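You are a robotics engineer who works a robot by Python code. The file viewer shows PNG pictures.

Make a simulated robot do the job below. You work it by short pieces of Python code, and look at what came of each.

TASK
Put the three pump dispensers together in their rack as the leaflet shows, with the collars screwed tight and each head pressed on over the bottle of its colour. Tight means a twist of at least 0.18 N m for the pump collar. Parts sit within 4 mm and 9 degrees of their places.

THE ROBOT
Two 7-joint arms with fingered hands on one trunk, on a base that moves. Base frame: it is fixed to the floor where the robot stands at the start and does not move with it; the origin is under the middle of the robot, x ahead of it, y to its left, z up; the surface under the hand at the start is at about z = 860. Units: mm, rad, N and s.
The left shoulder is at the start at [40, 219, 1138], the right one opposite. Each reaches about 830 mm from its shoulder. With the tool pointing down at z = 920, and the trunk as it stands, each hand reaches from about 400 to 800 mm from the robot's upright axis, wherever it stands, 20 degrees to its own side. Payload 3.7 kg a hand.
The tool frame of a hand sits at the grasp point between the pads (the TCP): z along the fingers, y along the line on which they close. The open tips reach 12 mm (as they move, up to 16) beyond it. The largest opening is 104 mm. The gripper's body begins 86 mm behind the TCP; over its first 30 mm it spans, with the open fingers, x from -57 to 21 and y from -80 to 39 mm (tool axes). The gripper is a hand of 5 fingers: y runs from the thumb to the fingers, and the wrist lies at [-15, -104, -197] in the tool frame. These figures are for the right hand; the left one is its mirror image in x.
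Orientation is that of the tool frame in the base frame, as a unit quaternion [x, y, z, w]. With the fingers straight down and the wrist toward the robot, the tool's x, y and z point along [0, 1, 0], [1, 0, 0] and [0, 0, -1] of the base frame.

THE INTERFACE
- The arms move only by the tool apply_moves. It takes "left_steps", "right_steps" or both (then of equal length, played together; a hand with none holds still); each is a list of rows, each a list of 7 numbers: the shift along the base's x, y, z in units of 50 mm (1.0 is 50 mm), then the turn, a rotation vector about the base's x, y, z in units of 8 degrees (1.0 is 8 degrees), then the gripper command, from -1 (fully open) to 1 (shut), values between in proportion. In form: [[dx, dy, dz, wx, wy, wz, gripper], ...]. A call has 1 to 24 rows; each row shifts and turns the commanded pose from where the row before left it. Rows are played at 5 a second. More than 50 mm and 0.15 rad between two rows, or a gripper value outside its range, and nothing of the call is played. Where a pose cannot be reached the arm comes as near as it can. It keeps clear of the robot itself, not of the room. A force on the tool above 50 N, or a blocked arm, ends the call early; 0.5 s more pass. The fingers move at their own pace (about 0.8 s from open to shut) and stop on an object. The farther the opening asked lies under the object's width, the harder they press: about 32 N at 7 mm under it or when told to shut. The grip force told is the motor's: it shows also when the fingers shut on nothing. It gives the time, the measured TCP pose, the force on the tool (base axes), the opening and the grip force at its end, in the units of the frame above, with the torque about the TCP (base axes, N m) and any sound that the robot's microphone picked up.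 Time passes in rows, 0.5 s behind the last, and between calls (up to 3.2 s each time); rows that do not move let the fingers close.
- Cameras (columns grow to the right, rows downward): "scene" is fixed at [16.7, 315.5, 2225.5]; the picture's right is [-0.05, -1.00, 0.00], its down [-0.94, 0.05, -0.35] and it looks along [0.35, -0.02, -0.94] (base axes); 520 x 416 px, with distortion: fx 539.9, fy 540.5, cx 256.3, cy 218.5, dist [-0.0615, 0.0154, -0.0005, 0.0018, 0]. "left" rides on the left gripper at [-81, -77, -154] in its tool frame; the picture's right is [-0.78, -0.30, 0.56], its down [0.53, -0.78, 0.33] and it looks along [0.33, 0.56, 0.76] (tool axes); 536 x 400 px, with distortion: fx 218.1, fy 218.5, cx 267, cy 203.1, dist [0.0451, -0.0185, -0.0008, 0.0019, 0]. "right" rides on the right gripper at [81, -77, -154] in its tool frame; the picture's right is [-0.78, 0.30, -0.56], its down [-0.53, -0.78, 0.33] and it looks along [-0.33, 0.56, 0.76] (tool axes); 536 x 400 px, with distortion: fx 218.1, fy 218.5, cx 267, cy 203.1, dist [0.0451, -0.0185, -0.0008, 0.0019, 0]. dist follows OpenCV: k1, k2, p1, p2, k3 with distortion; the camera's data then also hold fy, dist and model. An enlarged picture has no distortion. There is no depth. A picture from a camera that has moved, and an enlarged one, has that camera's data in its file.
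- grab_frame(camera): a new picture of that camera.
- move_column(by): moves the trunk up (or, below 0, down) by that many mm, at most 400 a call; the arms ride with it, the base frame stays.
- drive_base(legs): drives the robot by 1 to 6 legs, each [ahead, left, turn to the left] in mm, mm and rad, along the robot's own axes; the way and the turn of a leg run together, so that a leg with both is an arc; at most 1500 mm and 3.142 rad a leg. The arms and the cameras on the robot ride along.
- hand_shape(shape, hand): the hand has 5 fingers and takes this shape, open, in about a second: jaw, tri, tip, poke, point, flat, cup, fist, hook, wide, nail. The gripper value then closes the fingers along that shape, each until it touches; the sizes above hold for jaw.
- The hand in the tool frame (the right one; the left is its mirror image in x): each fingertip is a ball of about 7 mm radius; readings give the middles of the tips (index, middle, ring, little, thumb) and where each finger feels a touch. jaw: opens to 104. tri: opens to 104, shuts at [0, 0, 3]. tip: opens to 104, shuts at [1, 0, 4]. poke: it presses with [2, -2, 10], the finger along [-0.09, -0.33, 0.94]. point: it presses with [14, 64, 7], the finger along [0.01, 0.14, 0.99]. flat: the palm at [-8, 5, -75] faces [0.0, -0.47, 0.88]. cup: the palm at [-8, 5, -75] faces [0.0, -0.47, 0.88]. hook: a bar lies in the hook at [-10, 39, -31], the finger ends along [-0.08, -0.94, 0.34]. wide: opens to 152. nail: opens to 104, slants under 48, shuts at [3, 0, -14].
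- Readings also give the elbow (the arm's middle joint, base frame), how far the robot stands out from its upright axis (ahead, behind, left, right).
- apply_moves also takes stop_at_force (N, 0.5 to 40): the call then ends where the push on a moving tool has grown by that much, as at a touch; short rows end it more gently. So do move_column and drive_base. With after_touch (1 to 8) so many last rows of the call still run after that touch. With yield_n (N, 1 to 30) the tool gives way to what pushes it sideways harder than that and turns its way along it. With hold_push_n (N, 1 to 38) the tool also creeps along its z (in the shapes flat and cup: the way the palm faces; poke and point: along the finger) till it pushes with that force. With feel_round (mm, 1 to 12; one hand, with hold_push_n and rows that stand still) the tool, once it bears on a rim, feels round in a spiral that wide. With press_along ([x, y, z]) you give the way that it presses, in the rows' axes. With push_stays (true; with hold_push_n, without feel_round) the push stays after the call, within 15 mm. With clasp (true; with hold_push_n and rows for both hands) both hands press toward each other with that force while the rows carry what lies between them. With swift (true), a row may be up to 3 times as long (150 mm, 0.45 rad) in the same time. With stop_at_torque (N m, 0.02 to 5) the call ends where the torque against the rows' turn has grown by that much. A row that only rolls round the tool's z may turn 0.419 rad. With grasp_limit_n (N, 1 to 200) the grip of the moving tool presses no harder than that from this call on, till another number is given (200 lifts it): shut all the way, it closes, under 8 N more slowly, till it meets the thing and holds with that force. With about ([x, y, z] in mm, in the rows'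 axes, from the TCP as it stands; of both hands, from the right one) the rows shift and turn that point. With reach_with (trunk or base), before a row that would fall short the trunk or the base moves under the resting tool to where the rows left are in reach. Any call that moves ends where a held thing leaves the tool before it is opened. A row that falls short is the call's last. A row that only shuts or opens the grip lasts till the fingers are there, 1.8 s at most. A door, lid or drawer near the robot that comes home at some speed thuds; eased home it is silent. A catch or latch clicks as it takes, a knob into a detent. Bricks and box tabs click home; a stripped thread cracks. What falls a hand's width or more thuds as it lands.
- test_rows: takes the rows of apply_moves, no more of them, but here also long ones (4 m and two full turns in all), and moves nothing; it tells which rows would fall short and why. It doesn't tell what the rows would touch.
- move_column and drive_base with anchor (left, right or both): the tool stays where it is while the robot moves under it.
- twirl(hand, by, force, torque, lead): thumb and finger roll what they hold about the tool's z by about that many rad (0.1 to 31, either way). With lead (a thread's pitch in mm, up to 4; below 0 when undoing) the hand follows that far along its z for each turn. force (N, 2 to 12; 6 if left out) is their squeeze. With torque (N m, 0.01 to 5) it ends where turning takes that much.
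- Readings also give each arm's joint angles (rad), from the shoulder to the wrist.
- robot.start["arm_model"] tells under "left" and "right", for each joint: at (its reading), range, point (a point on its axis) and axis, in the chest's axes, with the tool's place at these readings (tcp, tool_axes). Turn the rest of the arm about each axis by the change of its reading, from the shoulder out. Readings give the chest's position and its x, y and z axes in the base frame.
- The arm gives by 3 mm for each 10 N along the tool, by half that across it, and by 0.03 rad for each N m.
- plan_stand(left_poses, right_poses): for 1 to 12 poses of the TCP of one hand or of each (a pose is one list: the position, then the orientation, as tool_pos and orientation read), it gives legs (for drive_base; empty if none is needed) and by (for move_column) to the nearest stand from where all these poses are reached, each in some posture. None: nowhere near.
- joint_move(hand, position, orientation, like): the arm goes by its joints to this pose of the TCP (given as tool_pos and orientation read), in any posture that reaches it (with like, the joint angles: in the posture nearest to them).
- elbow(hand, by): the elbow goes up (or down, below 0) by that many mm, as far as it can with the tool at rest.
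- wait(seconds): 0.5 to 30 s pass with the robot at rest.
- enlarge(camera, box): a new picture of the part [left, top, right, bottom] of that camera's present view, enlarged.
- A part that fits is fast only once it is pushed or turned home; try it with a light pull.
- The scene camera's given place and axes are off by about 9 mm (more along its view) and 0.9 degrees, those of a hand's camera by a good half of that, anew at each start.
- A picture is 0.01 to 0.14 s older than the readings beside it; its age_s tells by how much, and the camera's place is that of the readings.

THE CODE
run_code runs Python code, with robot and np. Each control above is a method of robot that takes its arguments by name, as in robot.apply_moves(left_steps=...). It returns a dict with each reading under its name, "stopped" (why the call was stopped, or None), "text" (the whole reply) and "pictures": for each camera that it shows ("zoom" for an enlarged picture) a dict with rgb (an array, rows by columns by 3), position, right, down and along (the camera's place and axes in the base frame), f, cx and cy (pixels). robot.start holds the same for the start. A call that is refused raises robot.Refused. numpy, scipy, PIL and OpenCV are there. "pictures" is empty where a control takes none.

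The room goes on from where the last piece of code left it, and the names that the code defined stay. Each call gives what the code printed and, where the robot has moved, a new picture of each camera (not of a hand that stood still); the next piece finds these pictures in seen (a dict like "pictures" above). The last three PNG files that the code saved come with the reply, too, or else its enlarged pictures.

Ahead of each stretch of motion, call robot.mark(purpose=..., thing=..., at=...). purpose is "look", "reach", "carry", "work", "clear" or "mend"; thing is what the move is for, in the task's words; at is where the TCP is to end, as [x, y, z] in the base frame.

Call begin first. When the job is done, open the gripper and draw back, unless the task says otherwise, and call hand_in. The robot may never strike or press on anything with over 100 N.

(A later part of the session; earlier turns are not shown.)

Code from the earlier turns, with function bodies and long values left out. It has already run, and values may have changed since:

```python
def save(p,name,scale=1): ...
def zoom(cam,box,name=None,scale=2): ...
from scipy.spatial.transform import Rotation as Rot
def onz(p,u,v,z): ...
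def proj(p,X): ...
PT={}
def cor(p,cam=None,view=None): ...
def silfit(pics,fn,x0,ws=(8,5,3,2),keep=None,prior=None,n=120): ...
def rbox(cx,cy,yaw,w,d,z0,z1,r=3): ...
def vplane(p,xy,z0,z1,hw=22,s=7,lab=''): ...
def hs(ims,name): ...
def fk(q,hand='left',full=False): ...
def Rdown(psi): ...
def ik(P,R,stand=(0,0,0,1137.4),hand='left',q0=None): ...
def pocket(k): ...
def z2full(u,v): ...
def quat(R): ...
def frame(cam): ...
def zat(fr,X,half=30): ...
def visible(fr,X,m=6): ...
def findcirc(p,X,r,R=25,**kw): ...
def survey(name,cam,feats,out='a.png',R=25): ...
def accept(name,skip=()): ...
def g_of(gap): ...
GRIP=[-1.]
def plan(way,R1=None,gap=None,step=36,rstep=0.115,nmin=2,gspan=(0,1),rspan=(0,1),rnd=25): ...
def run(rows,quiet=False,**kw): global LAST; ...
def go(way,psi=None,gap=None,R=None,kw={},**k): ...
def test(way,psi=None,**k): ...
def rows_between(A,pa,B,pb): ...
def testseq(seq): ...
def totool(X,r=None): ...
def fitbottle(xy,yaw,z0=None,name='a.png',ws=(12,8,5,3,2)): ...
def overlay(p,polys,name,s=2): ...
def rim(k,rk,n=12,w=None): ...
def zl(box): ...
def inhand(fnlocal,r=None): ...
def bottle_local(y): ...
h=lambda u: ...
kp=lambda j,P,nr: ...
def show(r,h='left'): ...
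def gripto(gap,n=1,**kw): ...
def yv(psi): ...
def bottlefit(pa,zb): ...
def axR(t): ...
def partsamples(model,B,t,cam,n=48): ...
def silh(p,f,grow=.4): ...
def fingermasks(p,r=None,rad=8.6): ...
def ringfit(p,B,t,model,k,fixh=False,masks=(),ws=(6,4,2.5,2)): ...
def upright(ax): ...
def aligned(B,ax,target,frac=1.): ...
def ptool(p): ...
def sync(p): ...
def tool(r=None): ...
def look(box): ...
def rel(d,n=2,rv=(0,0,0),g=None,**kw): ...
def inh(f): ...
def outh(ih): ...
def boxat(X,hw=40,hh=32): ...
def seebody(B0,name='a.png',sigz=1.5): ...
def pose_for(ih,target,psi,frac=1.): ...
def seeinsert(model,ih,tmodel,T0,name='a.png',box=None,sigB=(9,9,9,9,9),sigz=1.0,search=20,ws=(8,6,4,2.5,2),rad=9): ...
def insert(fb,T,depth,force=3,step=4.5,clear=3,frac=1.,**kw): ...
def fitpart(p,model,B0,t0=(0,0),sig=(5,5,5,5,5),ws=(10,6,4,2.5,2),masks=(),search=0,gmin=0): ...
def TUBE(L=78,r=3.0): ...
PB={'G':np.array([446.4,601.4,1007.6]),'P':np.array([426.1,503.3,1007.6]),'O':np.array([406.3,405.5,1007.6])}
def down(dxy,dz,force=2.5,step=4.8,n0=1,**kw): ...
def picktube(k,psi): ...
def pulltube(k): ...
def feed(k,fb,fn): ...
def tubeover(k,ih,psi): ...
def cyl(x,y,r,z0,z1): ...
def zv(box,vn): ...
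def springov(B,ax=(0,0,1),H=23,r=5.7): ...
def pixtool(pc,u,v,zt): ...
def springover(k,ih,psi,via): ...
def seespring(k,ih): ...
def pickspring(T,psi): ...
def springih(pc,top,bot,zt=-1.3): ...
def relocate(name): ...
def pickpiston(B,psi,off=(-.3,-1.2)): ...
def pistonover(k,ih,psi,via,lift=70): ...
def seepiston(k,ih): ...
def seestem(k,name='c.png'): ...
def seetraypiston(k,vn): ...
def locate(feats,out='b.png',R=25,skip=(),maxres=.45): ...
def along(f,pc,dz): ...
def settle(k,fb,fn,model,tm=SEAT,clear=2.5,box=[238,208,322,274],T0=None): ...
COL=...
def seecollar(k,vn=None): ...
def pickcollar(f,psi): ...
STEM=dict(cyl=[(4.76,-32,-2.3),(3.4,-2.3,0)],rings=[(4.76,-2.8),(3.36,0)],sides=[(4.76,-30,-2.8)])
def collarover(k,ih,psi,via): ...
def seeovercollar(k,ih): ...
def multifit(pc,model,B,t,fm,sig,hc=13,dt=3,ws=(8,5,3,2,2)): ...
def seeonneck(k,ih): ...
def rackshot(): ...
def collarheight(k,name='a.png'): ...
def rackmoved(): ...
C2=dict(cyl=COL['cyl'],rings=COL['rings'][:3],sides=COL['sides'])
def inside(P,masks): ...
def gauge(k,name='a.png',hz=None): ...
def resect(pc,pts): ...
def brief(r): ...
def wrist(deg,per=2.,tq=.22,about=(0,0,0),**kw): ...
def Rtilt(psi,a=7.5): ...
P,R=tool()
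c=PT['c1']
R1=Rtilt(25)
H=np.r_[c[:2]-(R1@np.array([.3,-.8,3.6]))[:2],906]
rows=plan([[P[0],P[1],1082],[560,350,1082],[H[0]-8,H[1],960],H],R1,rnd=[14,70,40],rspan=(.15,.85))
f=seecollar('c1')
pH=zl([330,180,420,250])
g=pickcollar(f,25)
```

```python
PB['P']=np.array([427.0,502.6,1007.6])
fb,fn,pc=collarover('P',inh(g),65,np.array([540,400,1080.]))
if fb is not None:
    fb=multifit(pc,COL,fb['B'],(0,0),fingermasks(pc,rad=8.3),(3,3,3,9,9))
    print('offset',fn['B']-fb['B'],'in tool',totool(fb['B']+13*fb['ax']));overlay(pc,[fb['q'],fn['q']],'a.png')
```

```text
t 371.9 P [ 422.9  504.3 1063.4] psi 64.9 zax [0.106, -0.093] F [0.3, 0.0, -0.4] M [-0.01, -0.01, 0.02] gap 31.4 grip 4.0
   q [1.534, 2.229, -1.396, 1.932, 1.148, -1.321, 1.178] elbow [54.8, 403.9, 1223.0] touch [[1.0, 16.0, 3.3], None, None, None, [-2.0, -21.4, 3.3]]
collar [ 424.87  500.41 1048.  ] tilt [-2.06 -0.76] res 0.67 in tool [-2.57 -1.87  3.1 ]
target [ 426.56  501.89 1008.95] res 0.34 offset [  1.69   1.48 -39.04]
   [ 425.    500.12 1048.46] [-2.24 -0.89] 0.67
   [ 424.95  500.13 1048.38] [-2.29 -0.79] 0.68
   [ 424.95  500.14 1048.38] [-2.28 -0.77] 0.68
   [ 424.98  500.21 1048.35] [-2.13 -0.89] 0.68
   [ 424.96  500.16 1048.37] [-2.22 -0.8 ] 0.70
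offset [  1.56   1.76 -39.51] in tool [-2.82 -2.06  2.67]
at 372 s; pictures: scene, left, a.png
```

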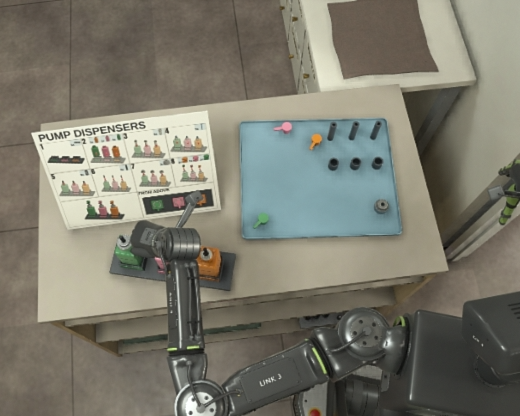

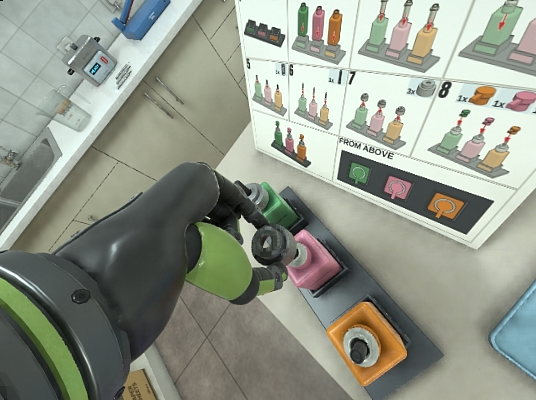

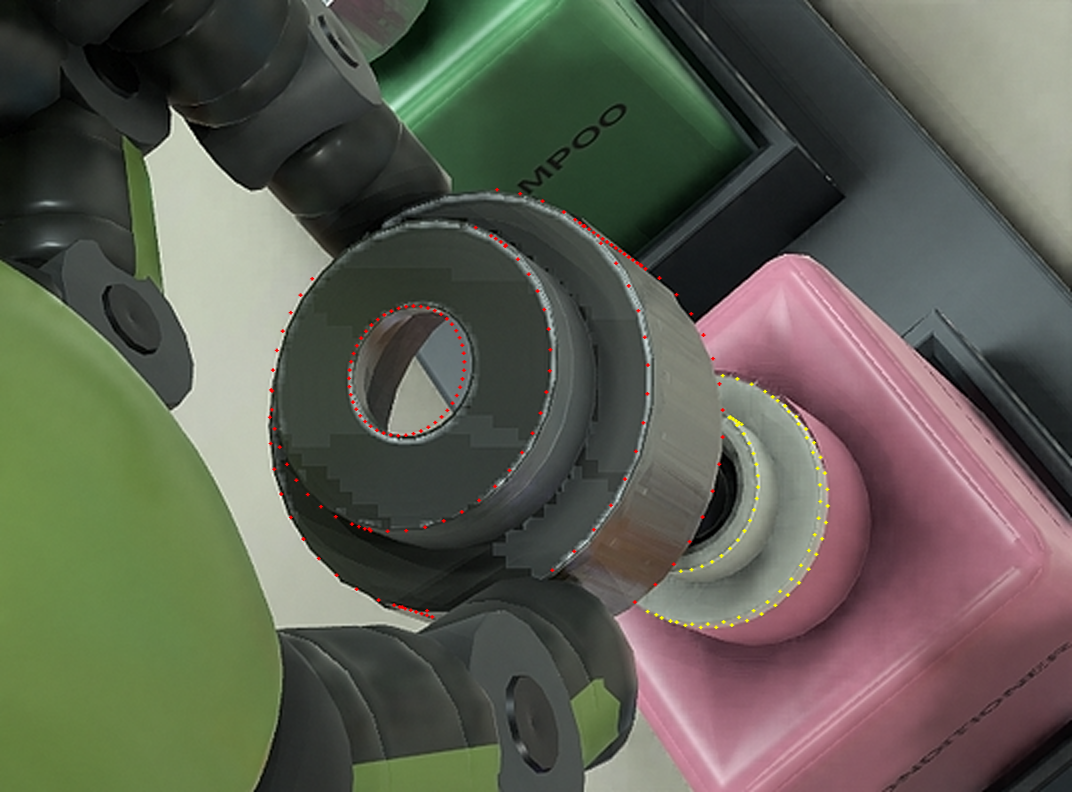

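```python
T=fn['B'].copy();T[2]=fb['B'][2]-4
r=insert(fb,T,T[2]-fn['B'][2]+22,force=2.5,step=4,clear=0,frac=.7)
fc,x,pc=gauge('P')
```

```text
t 375.7 P [ 426.5  507.4 1007.1] psi 65.0 zax [0.096, -0.066] F [0.1, 0.0, -0.7] M [0.01, -0.06, 0.02] gap 30.6 grip 4.6
   q [1.522, 2.225, -1.581, 1.948, 1.025, -1.175, 1.281] elbow [55.8, 402.1, 1218.8] touch [[0.4, 16.9, 3.7], None, None, None, [0.0, -19.9, 1.8]]
    ["stopped in row 16 (left hand): the force on the tool changed by as much as was asked; the commanded pose now lies on the row's line, as far along as the tool got"]
went in by 52.7
bottle [-12.56 427.15 503.92 976.6 ] collar [426.36 505.7  988.77] res 0.38 GAP on bottle axis 15.47 side 0.28 free 12.16 in tool [ 0.13 -0.14  4.8 ]
at 376 s; pictures: scene, left, a.png
```

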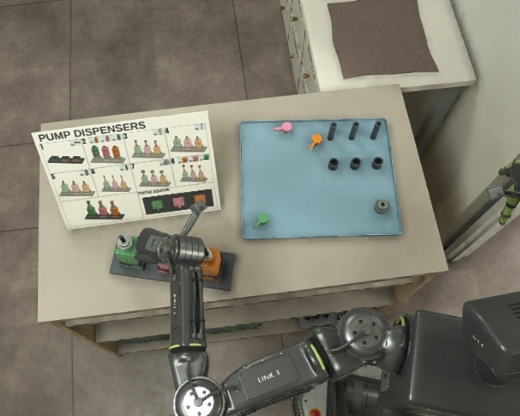

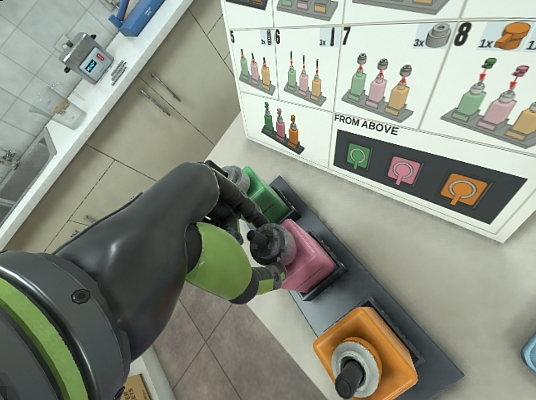

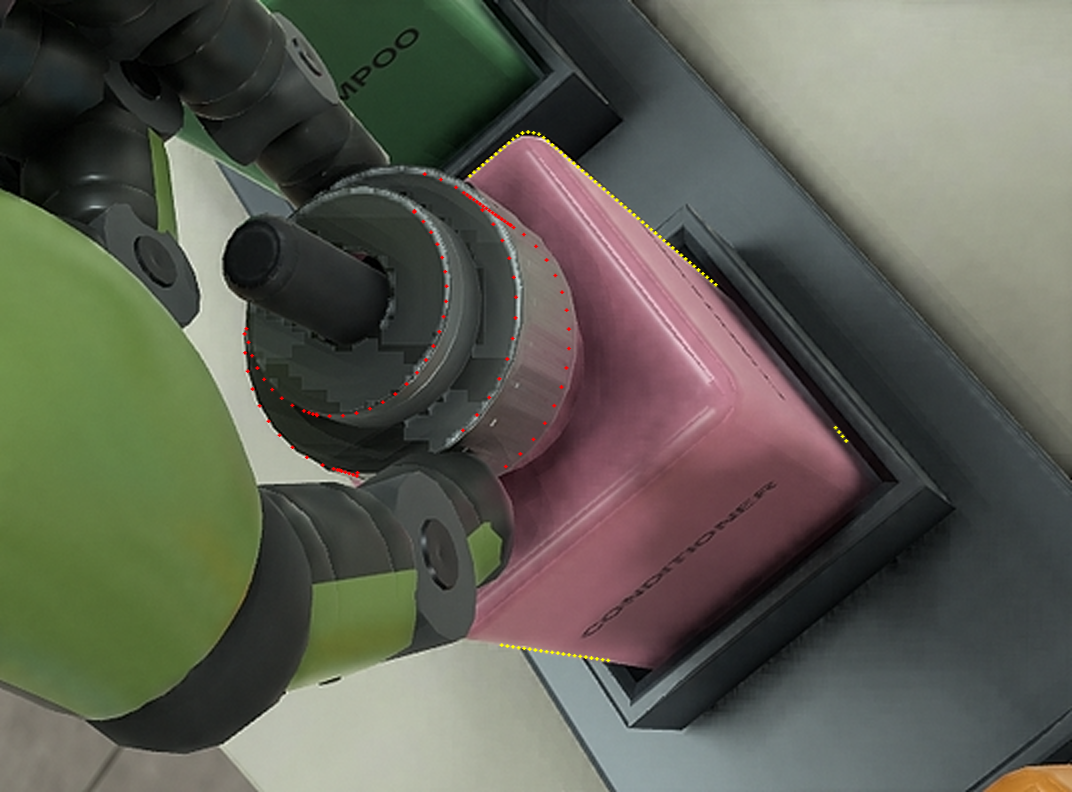

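```python
robot.mark(purpose='work',thing='pump collar on the pink bottle',at=[426,506,1003])
r=robot.twirl(hand='left',by=14.5,force=10,torque=.24,lead=1.8);LAST=r;show(r);GRIP[0]=g_of(r['left_finger_gap'])
fc,x,pc=gauge('P')
```

```text
t 429.2 P [ 424.8  506.6 1005.6] psi 65.0 zax [0.094, -0.064] F [0.3, -0.4, 0.3] M [-0.01, 0.0, 0.02] gap 40.6 grip 0.1
   q [1.52, 2.224, -1.585, 1.948, 1.018, -1.169, 1.286] elbow [57.8, 401.7, 1222.8] touch None
    ['fingers rolled: 14.469', 'strokes: 27']
bottle [-12.51 429.41 505.15 973.56] collar [428.9  504.38 986.52] res 1.10 GAP on bottle axis 11.90 side 0.69 free 12.96 in tool [-2.05 -2.01  5.15]
at 429 s; pictures: scene, left, a.png
```

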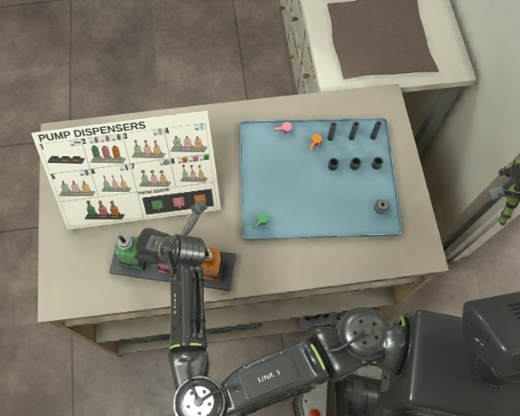

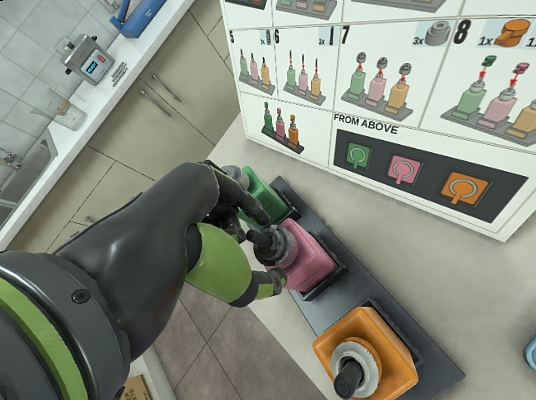

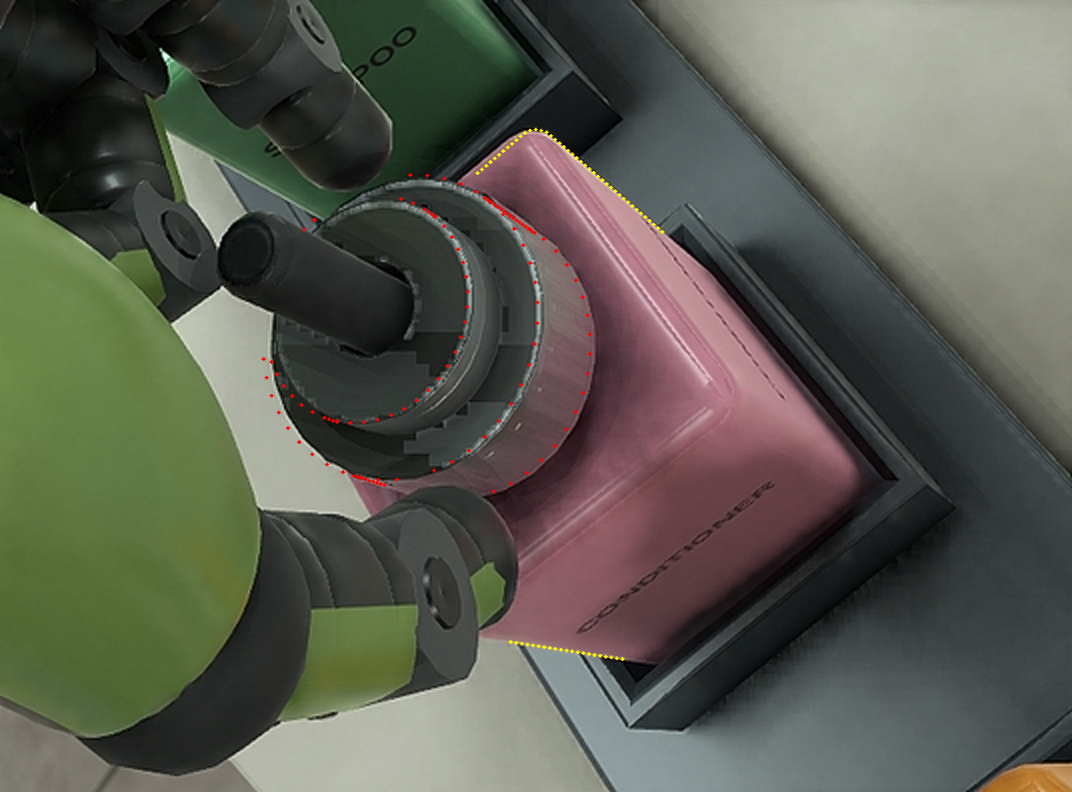

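```python
print(C2,COL)
fm=fingermasks(pc,rad=9)
fs=dict(B=PB['P']+[0,0,33],t=(0,0),model=dict(cyl=[(6,-22,0)]))
best=[]
for dz in(-6,-3,0,3):
    B0=onz(pc,*proj(pc,fc['B']+[0,0,20])[0],fc['B'][2]+20+dz)-[0,0,20]
    f2=fitpart(pc,C2,B0,masks=fm+silh(pc,fs),sig=(3,3,3,.3,.3),search=8,ws=(6,4,3,2,2));print(f2['B'],f2['res']);best.append(f2)
f2=min(best,key=lambda f:f['res'])
fs2=fitpart(pc,STEM,PB['P']+[0,0,33],masks=fm,sig=(3,3,2,2,2),search=25,ws=(8,6,4,2.5,2));print(fs2['B'],fs2['t'],fs2['res'])
overlay(pc,[f2['q'],fs2['q']],'a.png')
```

```text
{'cyl': [(18.62, 0, 17.5), (13.42, 17.5, 25.7)], 'rings': [(18.7, 0.1), (18.62, 17.4), (13.42, 25.6)], 'sides': [(18.62, 0, 17.4), (13.42, 22, 25.6)]} {'cyl': [(18.62, 0, 17.5), (13.42, 17.5, 25.7)], 'rings': [(18.7, 0.1), (18.62, 17.4), (13.42, 25.6), (5.55, 25.7)], 'sides': [(18.62, 0, 17.4), (13.42, 22, 25.6)]}
[427.67 507.54 979.06] 0.5449222748223223
[428.85 505.07 983.51] 0.38209978977966846
[428.89 504.93 983.79] 0.4173301163339919
[428.96 503.86 987.65] 0.8260210146361067
[ 429.08  502.98 1040.32] [ 0.72 -0.05] 0.41287064889701847
at 429 s; pictures: a.png
```

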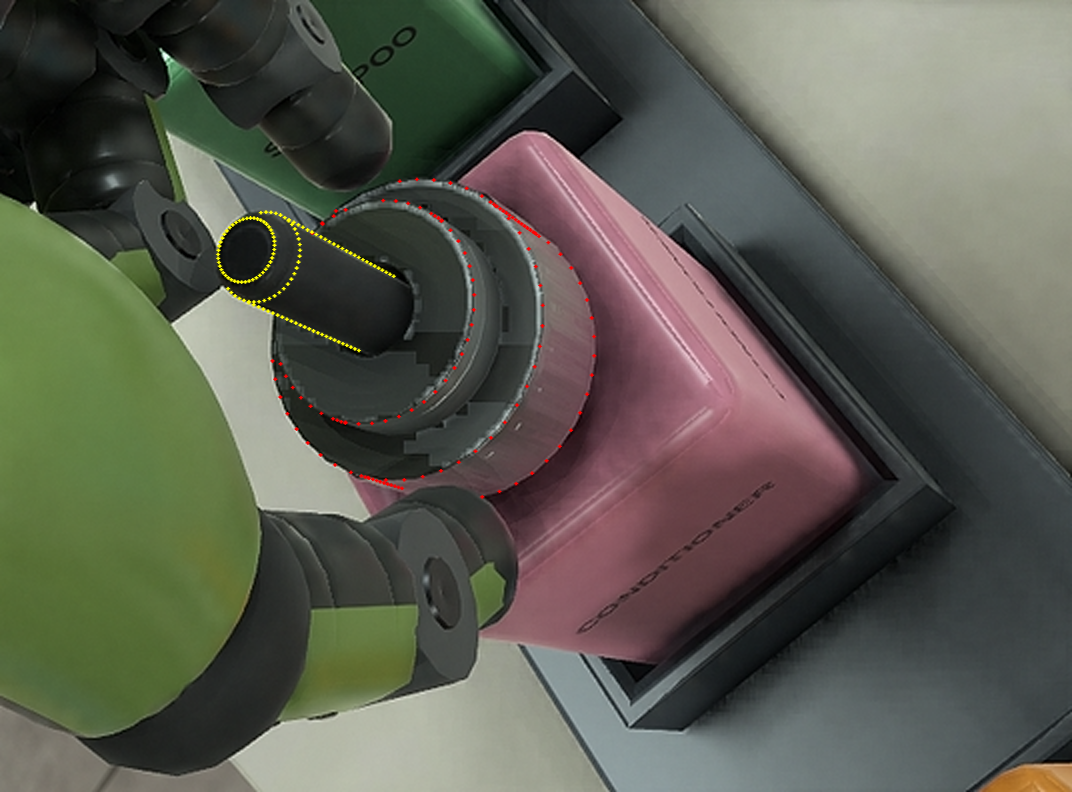

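```python
P,R=tool();Bc=onz(pc,*proj(pc,f2['B']+[0,0,17])[0],985.5+17)-[0,0,17]
t=totool(Bc+[0,0,12]);print(t)
d=R@np.array([t[0]+.3,t[1]+1.2,0]);d[2]=-1.5;print(d)
r=run([[*(d/50).tolist(),0,0,0,GRIP[0]],[0,0,0,0,0,0,1.],[0,0,0,0,0,0,1.]],grasp_limit_n=24);print(r['left_fingertips'])
ab=(Bc-P-d);ab[2]=0;print(ab)
r=wrist(40,2,.24,ab)
```

```text
[-2.2  -2.25  7.2 ]
[ 1.26 -1.75 -1.5 ]
t 430.9 P [ 426.4  504.3 1003.8] psi 64.6 zax [0.094, -0.064] F [0.4, 0.1, -0.8] M [-0.05, -0.03, -0.12] gap 28.5 grip 24.1
   q [1.52, 2.22, -1.59, 1.95, 1.014, -1.166, 1.29] elbow [56.5, 407.7, 1219.9] touch [[1.4, 17.3, 3.5], None, None, None, [0.6, -18.5, 2.7]]
[[-0.3, 20.3, 3.4], [8.1, -4.2, -55.3], [23.3, -7.3, -62.4], [35.7, -7.9, -67.8], [1.4, -23.6, 3.5]]
[ 0.44 -1.67  0.  ]
t 433.9 P [ 425.6  506.1 1005.6] psi 46.1 zax [0.069, -0.09] F [-2.5, 0.2, 1.6] M [0.0, 0.05, 0.21] gap 27.9 grip 23.9
   q [1.51, 2.271, -1.59, 1.881, 1.218, -0.958, 0.84] elbow [43.8, 397.2, 1226.3] touch [[0.2, 17.0, 4.4], None, None, None, [-3.1, -18.1, 3.7]]
    ['stopped in row 11 (left hand): the torque grew by the amount asked; the commanded pose is now the measured one']
at 434 s; pictures: scene, left
```

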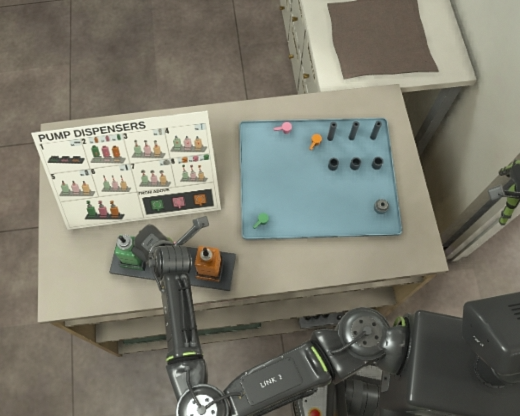

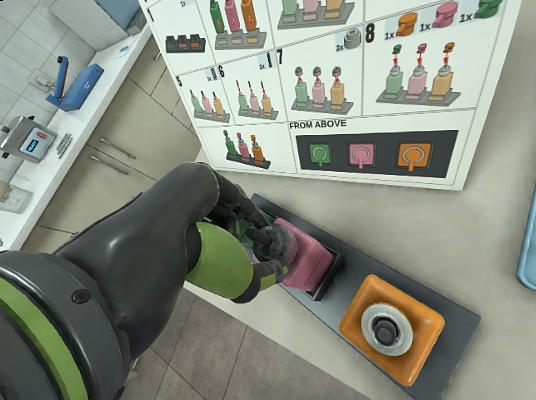

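```python
r=wrist(3,1,.08,ab)
fc,x,pc=gauge('P')
```

```text
t 435.2 P [ 427.3  503.9 1010.7] psi 42.8 zax [0.071, -0.092] F [0.0, -0.9, 9.8] M [0.1, -0.06, 0.09] gap 23.3 grip 24.3
   q [1.511, 2.274, -1.581, 1.864, 1.265, -0.934, 0.752] elbow [40.5, 397.8, 1227.7] touch [[2.6, 16.7, 9.3], None, None, None, [2.8, -15.2, 3.6]]
bottle [ -9.41 426.01 505.24 975.78] collar [426.13 501.09 993.1 ] res 0.59 GAP on bottle axis 10.22 side 0.59 free 17.33 in tool [-1.81 -4.08  3.4 ]
at 435 s; pictures: scene, left, a.png
```

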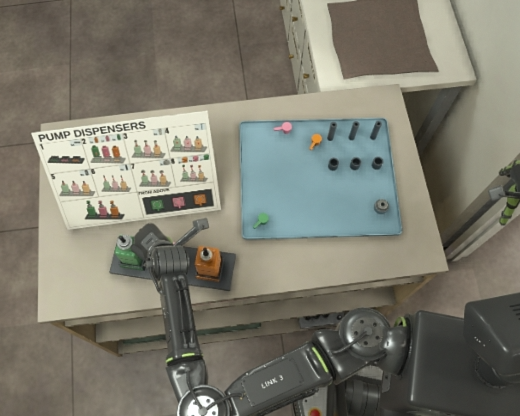

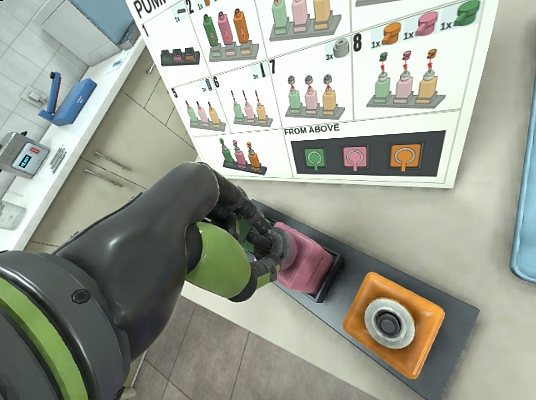

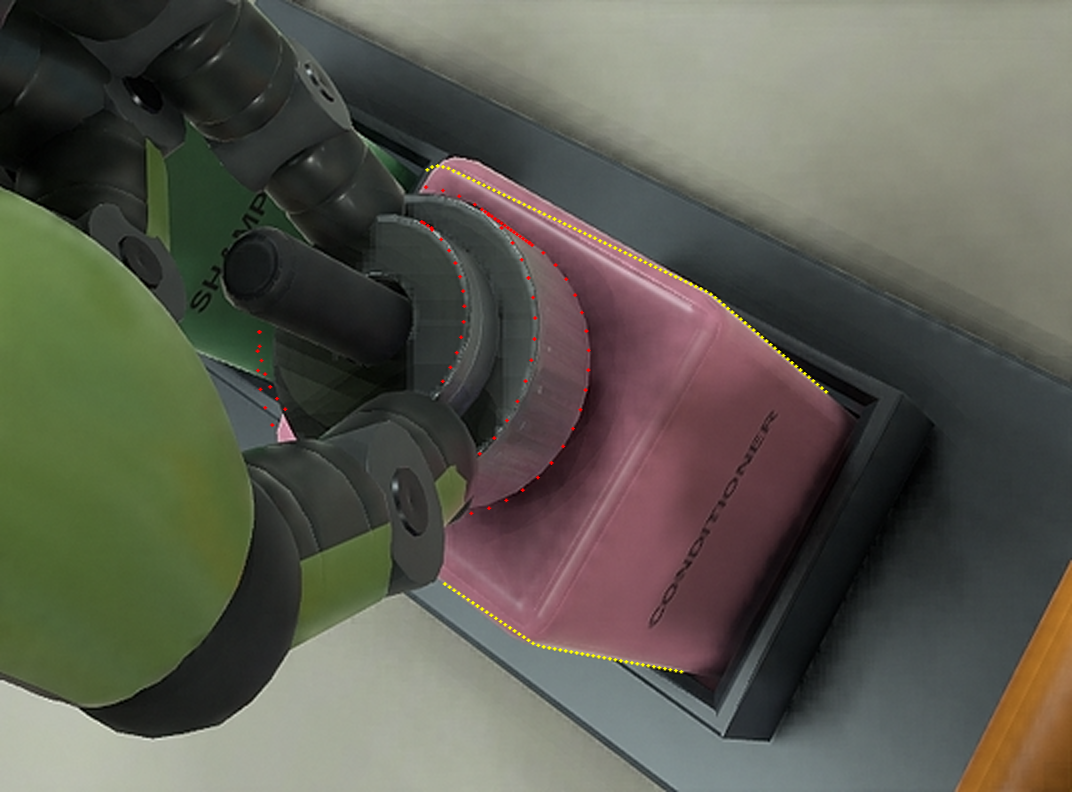

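```python
robot.mark(purpose='mend',thing='pump collar on the pink bottle',at=[427,504,1000])
r=gripto(44,2)
def seeseated(k,z0=986.5,name='a.png'):
    pc=look([225,200,335,290]);fm=fingermasks(pc,rad=9)
    fs2=fitpart(pc,STEM,PB[k]+[0,0,32],masks=fm,sig=(3,3,2,2,2),search=35,ws=(8,6,4,2.5,2))
    fs=dict(B=fs2['B']+[0,0,1],t=fs2['t'],model=dict(cyl=[(5.6,-27,0)]));best=[]
    for dz in(-4,-2,0,2,4):
        B0=onz(pc,*proj(pc,np.r_[fs2['B'][:2],z0+20])[0],z0+20+dz)-[0,0,20]
        best.append(fitpart(pc,C2,B0,masks=fm+silh(pc,fs),sig=(3,3,3,.3,.3),search=25,ws=(6,4,3,2,2)))
    f2=min(best,key=lambda f:f['res']);o=pc['position'];d=f2['B']+[0,0,20]-o;s=(fs2['B'][:2]-o[:2])@d[:2]/(d[:2]@d[:2]);X=o+d*s
    print('collar',f2['B'],'res %.2f'%f2['res'],'stem',fs2['B'],'res %.2f'%fs2['res'],'sticks out %.1f'%(fs2['B'][2]-(X[2]+5.7)),'in tool',totool(f2['B']+[0,0,10]),'TCP',tool()[0])
    overlay(pc,[f2['q'],fs2['q']],name);return f2,fs2,pc
f2,fs2,pc=seeseated('P')
```

```text
t 438.2 P [ 428.6  505.  1012.3] psi 43.1 zax [0.067, -0.092] F [0.9, 0.1, -0.5] M [0.01, -0.04, -0.01] gap 44.8 grip 0.1
   q [1.504, 2.269, -1.569, 1.864, 1.267, -0.946, 0.757] elbow [42.5, 398.0, 1227.5] touch None
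collar [426.65 503.3  985.65] res 0.27 stem [ 426.08  502.05 1040.95] res 0.31 sticks out 27.3 in tool [ 2.11 -2.9  15.61] TCP [ 429.16  505.17 1011.36]
at 438 s; pictures: scene, left, a.png
```

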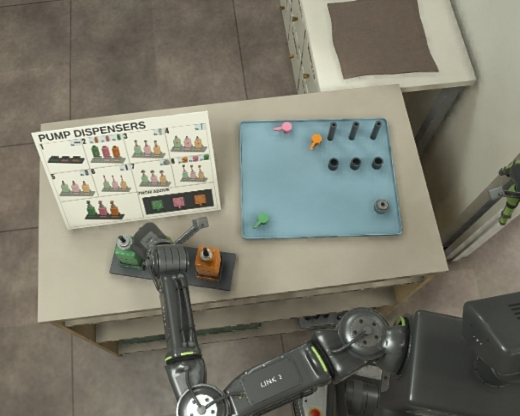

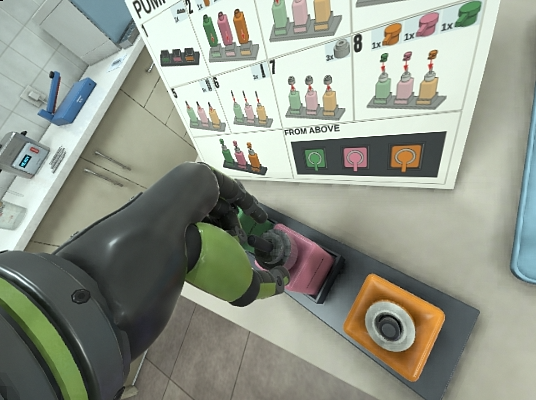

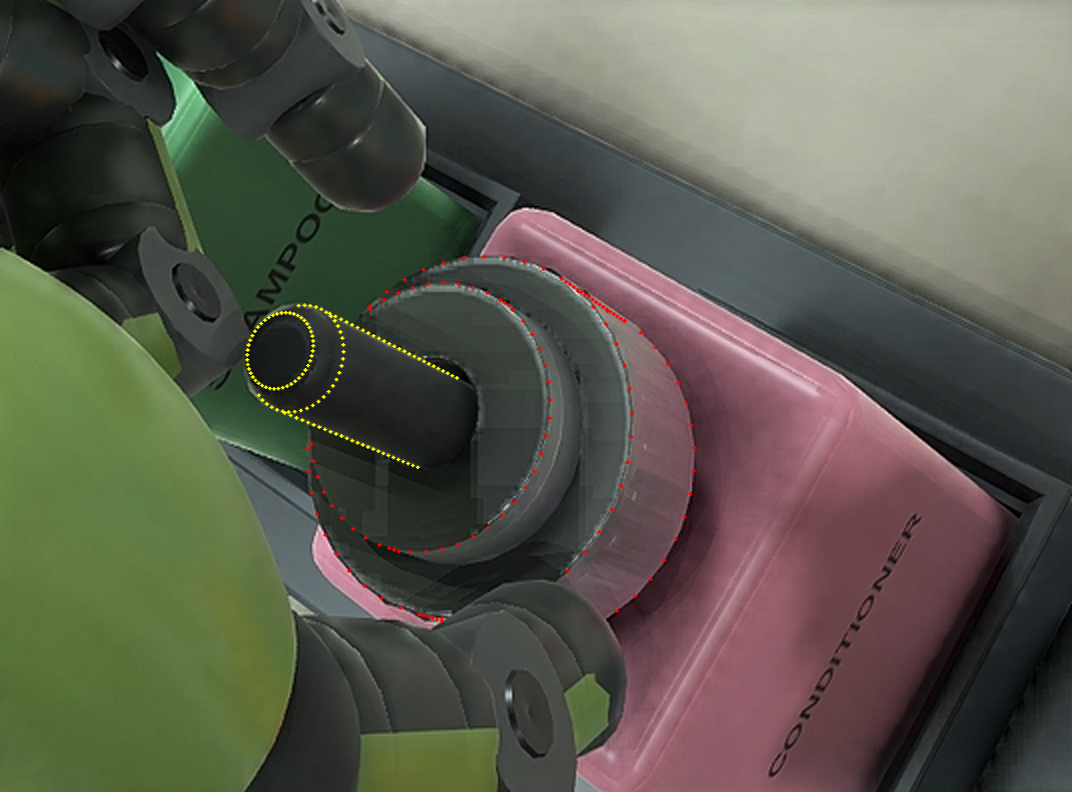

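```python
R1=Rtilt(46,8.5);P1=f2['B']+[0,0,9.5]-R1@np.array([0,-1.3,3.6])
r=go(P1,R=R1,step=5,rstep=.04,kw=dict(stop_at_force=3))
if not r['stopped']:
    robot.mark(purpose='work',thing='pump collar on the pink bottle',at=P1.round().tolist())
    r=gripto(0,2,grasp_limit_n=24);print(r['left_fingertips'])
    f2,fs2,pc=seeseated('P')
```

```text
t 439.5 P [425.  504.4 992.4] psi 45.6 zax [0.107, -0.108] F [1.1, 0.1, -0.1] M [-0.01, -0.02, 0.02] gap 44.8 grip 0.1
   q [1.527, 2.293, -1.648, 1.885, 1.213, -0.88, 0.84] elbow [38.5, 392.1, 1219.2] touch None
t 441.0 P [425.3 504.4 992.2] psi 45.8 zax [0.107, -0.108] F [0.4, 0.0, 0.7] M [0.03, 0.02, 0.06] gap 30.7 grip 24.6
   q [1.527, 2.292, -1.648, 1.887, 1.208, -0.881, 0.848] elbow [38.5, 392.1, 1219.2] touch [[-2.8, 18.4, 4.0], None, None, None, [0.4, -17.4, 3.3]]
[[-1.5, 22.8, 4.3], [8.1, -4.3, -54.2], [24.9, -6.8, -61.1], [35.4, -7.7, -66.4], [-0.4, -21.8, 3.4]]
collar [427.86 503.01 986.56] res 0.43 stem [ 427.71  502.45 1040.43] res 0.36 sticks out 27.2 in tool [-2.87  0.73 -3.86] TCP [425.72 504.04 992.32]
at 441 s; pictures: scene, left, a.png
```

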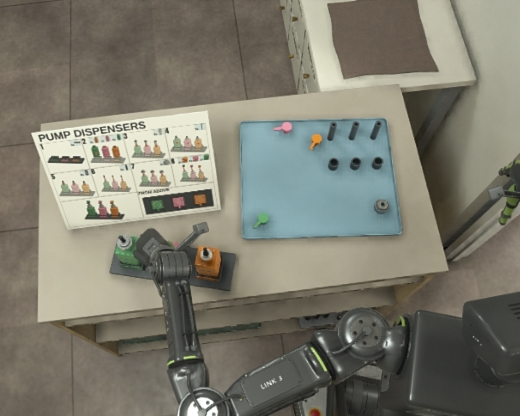

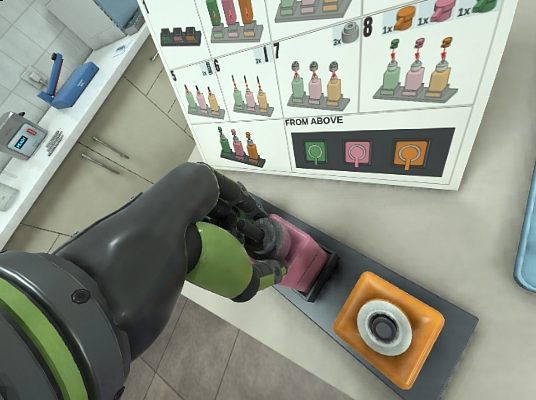

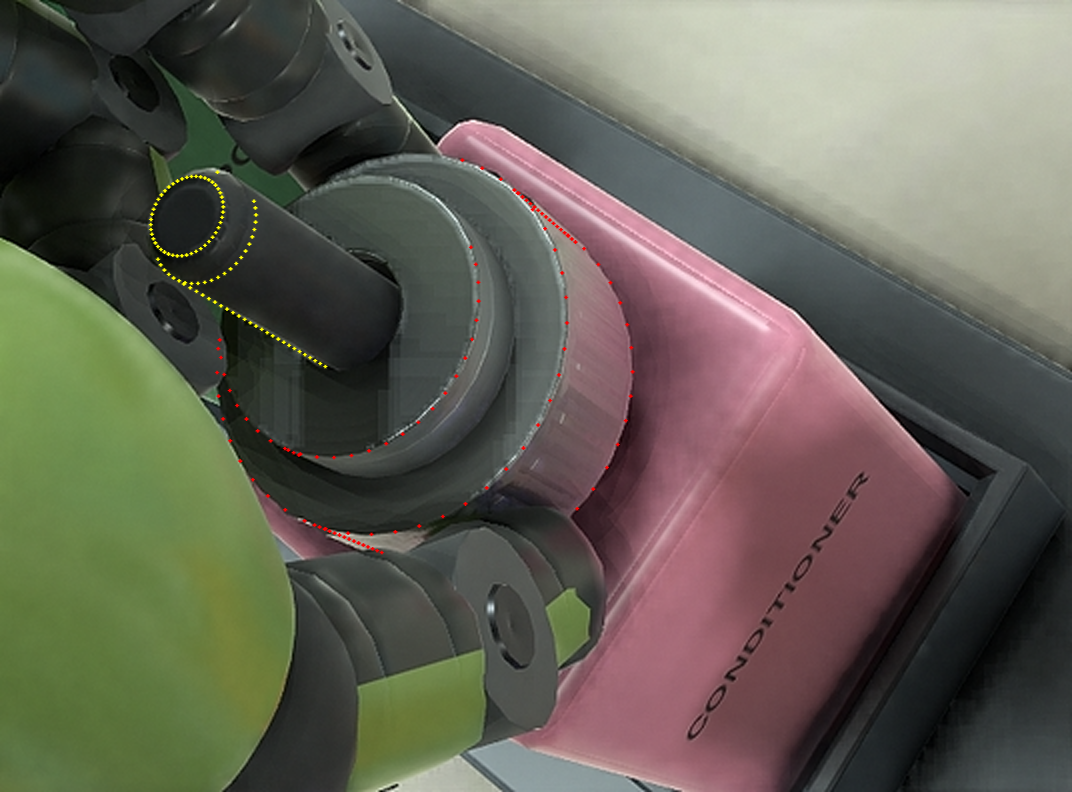

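```python
ab=f2['B']-tool()[0];ab[2]=0;print(ab)
r=wrist(20,2,.22,ab);print(r['left_fingertips'])
```

```text
[ 2.14 -1.04  0.  ]
t 444.7 P [425.9 504.6 992.3] psi 28.9 zax [0.072, -0.133] F [1.8, -1.8, -0.4] M [0.02, -0.03, 0.36] gap 28.6 grip 24.3
   q [1.553, 2.29, -1.653, 1.77, 1.527, -0.817, 0.307] elbow [35.0, 395.5, 1213.0] touch [[0.0, 18.4, 3.6], None, None, None, [-0.9, -18.3, 2.4]]
    ['stopped in row 10 (left hand): the torque grew by the amount asked; the commanded pose is now the measured one']
[[-0.1, 22.2, 4.1], [8.3, -1.9, -58.8], [24.7, -4.0, -65.0], [36.6, -5.4, -71.0], [-2.3, -21.8, 3.0]]
at 445 s; pictures: scene, left
```

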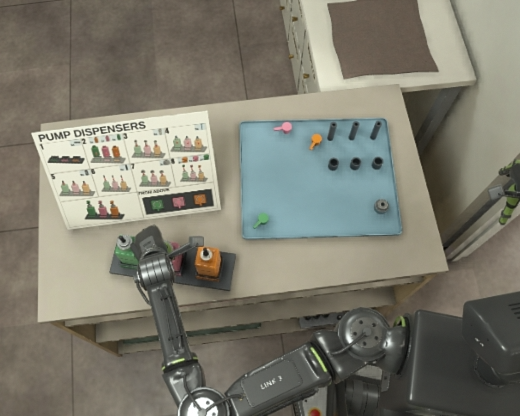

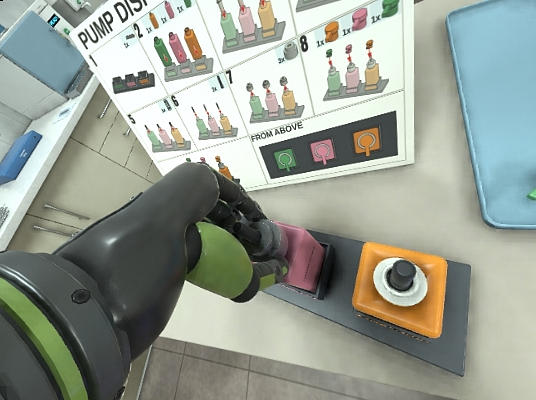

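```python
robot.mark(purpose='clear',thing='pump collar on the pink bottle',at=[426,504,1075])
r=gripto(52,2)
P,R=tool();c=PT['c3']
robot.mark(purpose='reach',thing='pump collar',at=[555,-63,877])
R1=Rtilt(0);H=np.r_[c[:2]-(R1@np.array([.3,-.8,3.6]))[:2],906]
rows=plan([[P[0],P[1],1082],[500,270,1082],[H[0],H[1]+10,965],H],R1,rnd=[14,90,45],rspan=(.15,.85))
t=robot.test_rows(left_steps=rows[:24])['text'];print(len(rows),t)
if t.startswith('every'):
    r=run(rows);f=seecollar('c3')
    p=zoom('scene',[105,222,245,300],'b.png')
```

```text
t 446.4 P [425.7 505.1 992.5] psi 28.2 zax [0.068, -0.136] F [0.4, 0.4, 0.4] M [-0.02, -0.02, -0.04] gap 52.9 grip 0.0
   q [1.557, 2.288, -1.651, 1.763, 1.538, -0.82, 0.288] elbow [35.0, 395.5, 1213.0] touch None
23 every row is in reach
left fingertips at the last pose, as now bent (base frame): [[589.0, -64.0, 902.0], [552.0, -49.0, 951.0], [549.0, -32.0, 958.0], [548.0, -19.0, 963.0], [522.0, -64.0, 903.0]]
t 452.2 P [556.2 -63.2 907.4] psi 0.3 zax [0.003, -0.13] F [0.5, -0.1, -0.2] M [-0.03, -0.01, 0.0] gap 52.9 grip 0.0
   q [1.133, 0.845, -1.487, 2.105, 0.541, -1.388, 1.649] elbow [412.9, 267.8, 1127.1] touch None
[554.99 -63.38 863.64] 0.362044004316776 [555.7  -63.07 889.89]
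at 452 s; pictures: scene, left, a.png, b.png
```

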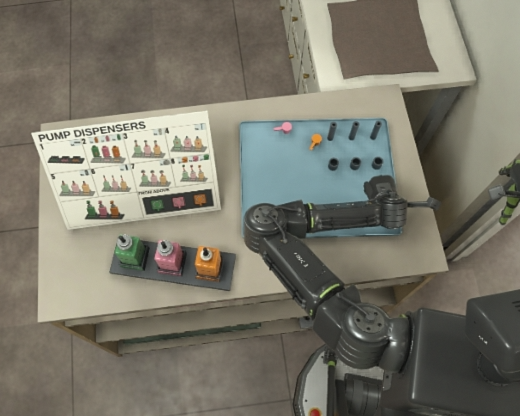

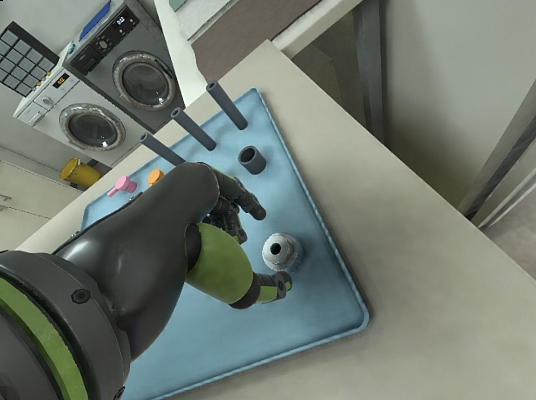

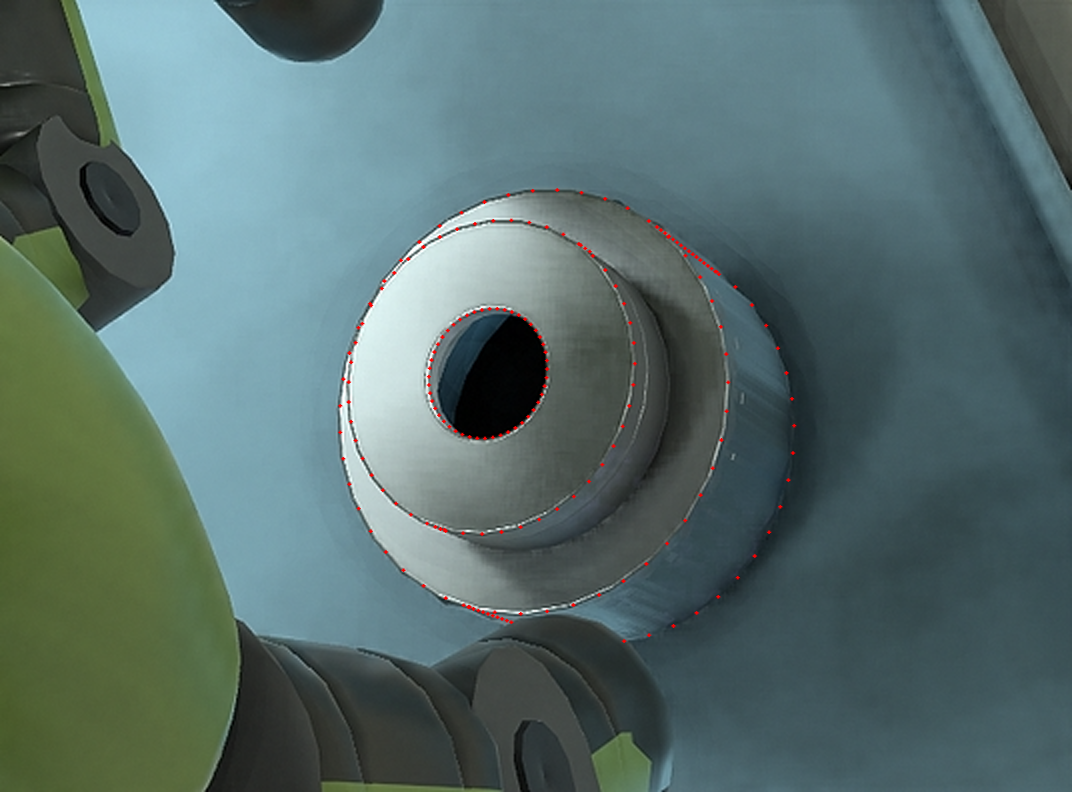

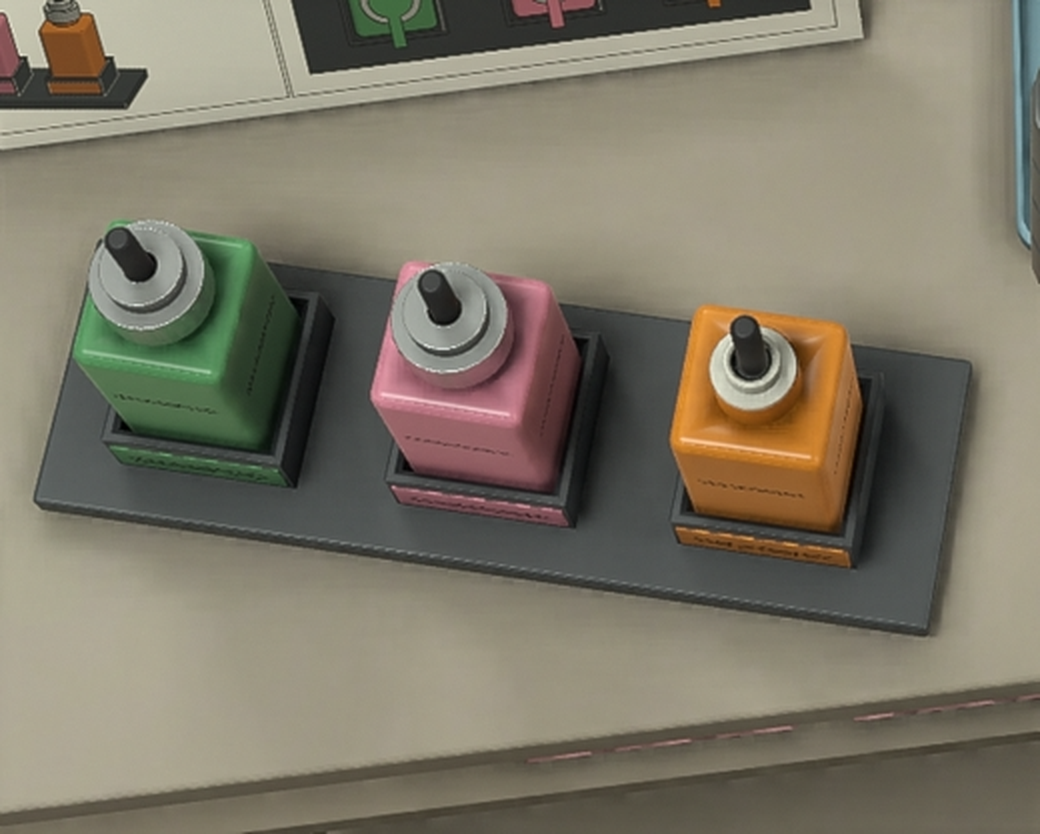

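```python
g=pickcollar(f,0)
```

```text
t 453.3 P [554.8 -62.9 880.3] psi -0.3 zax [-0.0, -0.13] F [0.3, -0.1, -0.6] M [-0.01, -0.02, -0.01] gap 52.9 grip 0.1
   q [1.082, 0.834, -1.506, 2.07, 0.483, -1.339, 1.655] elbow [410.8, 265.2, 1117.4] touch None
t 455.2 P [554.7 -63.  880.2] psi -0.3 zax [-0.0, -0.13] F [-0.4, -0.8, -1.4] M [-0.02, 0.01, 0.0] gap 31.8 grip 8.3
   q [1.082, 0.834, -1.506, 2.07, 0.483, -1.34, 1.656] elbow [410.8, 265.2, 1117.4] touch [[0.8, 17.4, 3.1], None, None, None, [0.3, -20.1, 2.7]]
[[0.3, 22.3, 3.9], [9.2, -3.7, -53.9], [24.5, -7.0, -61.5], [35.5, -7.4, -67.5], [1.1, -24.7, 3.8]]
[556.22 -61.61 865.59] [-1.51 -3.01] 0.41731601870832363 [ 1.1  -0.23  2.94]
at 455 s; pictures: scene, left, b.png
```

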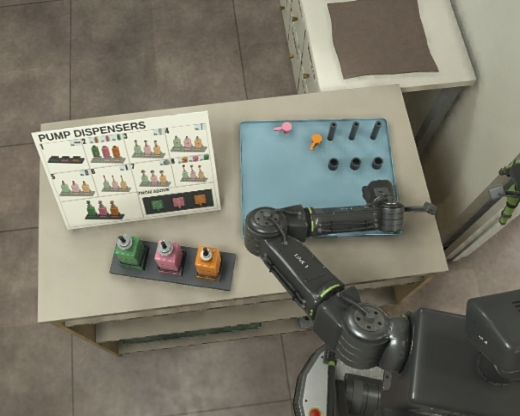

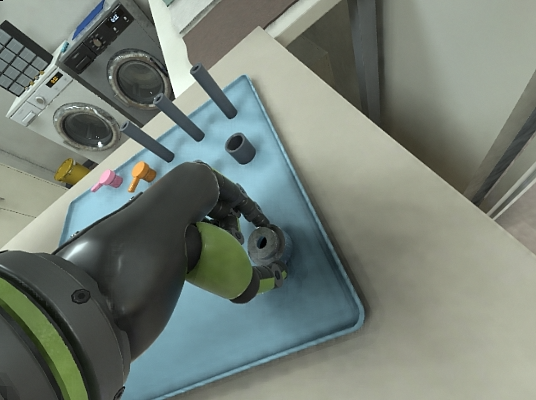

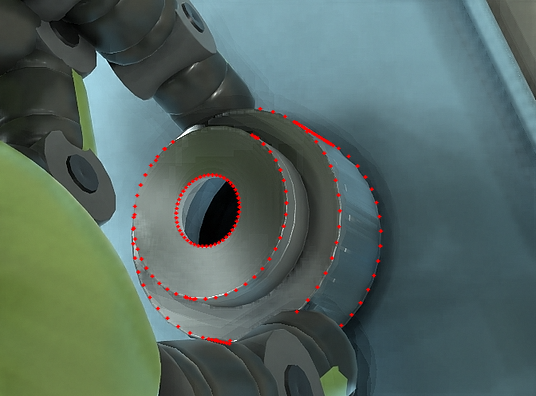

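```python
ih=inh(g);ih=(ih[0],(ih[1]+np.array([0,0,1.])@tool()[1])/np.linalg.norm(ih[1]+np.array([0,0,1.])@tool()[1]))
fb,fn,pc=collarover('O',ih,60,np.array([470,200,1078.]))
if fb is not None:
    fb=multifit(pc,COL,fb['B'],(0,0),fingermasks(pc,rad=8.3),(3,3,3,9,9))
    print('offset',fn['B']-fb['B'],'in tool',totool(fb['B']+13*fb['ax']));overlay(pc,[fb['q'],fn['q']],'a.png')
```

```text
left hand would fall short: row 10, 11 (row 10: joint 4 at its end (1 is at the shoulder); short by 24.0 mm and 0.052 rad; another posture of the arm reaches the last pose; with reach_with the robot looks for a place from which the rows are in reach)
left fingertips at the last pose, as now bent (base frame): [[418.0, 422.0, 1057.0], [392.0, 408.0, 1114.0], [376.0, 414.0, 1120.0], [366.0, 420.0, 1124.0], [395.0, 381.0, 1059.0]]
at 455 s; pictures: scene
```

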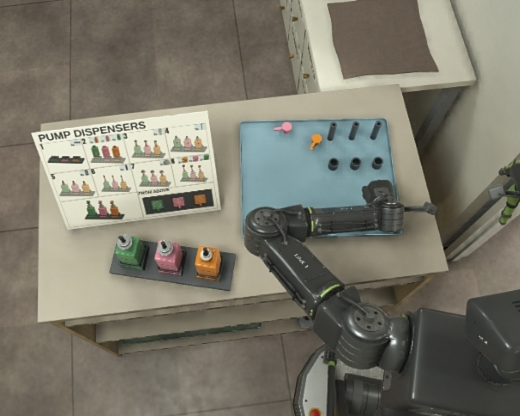

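```python
fb,fn,pc=collarover('O',ih,60,np.array([520,270,1075.]))
if fb is not None:
    fb=multifit(pc,COL,fb['B'],(0,0),fingermasks(pc,rad=8.3),(3,3,3,9,9))
    print('offset',fn['B']-fb['B'],'in tool',totool(fb['B']+13*fb['ax']));overlay(pc,[fb['q'],fn['q']],'a.png')
```

```text
t 459.7 P [ 407.9  402.6 1060. ] psi 60.2 zax [0.09, -0.082] F [-1.0, -0.2, 0.5] M [0.0, -0.02, -0.02] gap 31.5 grip 7.7
   q [1.429, 2.297, -1.356, 2.302, 1.124, -1.349, 1.426] elbow [35.7, 395.4, 1250.6] touch [[0.6, 16.8, 3.5], None, None, None, [0.9, -20.2, 3.8]]
collar [ 406.91  403.37 1044.65] tilt [-0.77 -1.58] res 0.64 in tool [ 1.77 -0.41  3.12]
target [ 406.7   406.01 1008.45] res 0.23 offset [ -0.21   2.64 -36.2 ]
   [ 406.88  403.35 1044.64] [-0.85 -1.51] 0.60
   [ 406.88  403.38 1044.6 ] [-0.81 -1.52] 0.60
   [ 406.89  403.4  1044.6 ] [-0.78 -1.53] 0.60
   [ 406.9   403.38 1044.63] [-0.78 -1.57] 0.62
   [ 406.9   403.4  1044.61] [-0.76 -1.57] 0.62
offset [ -0.18   2.66 -36.18] in tool [ 1.78 -0.41  3.13]
at 460 s; pictures: scene, left, a.png
```

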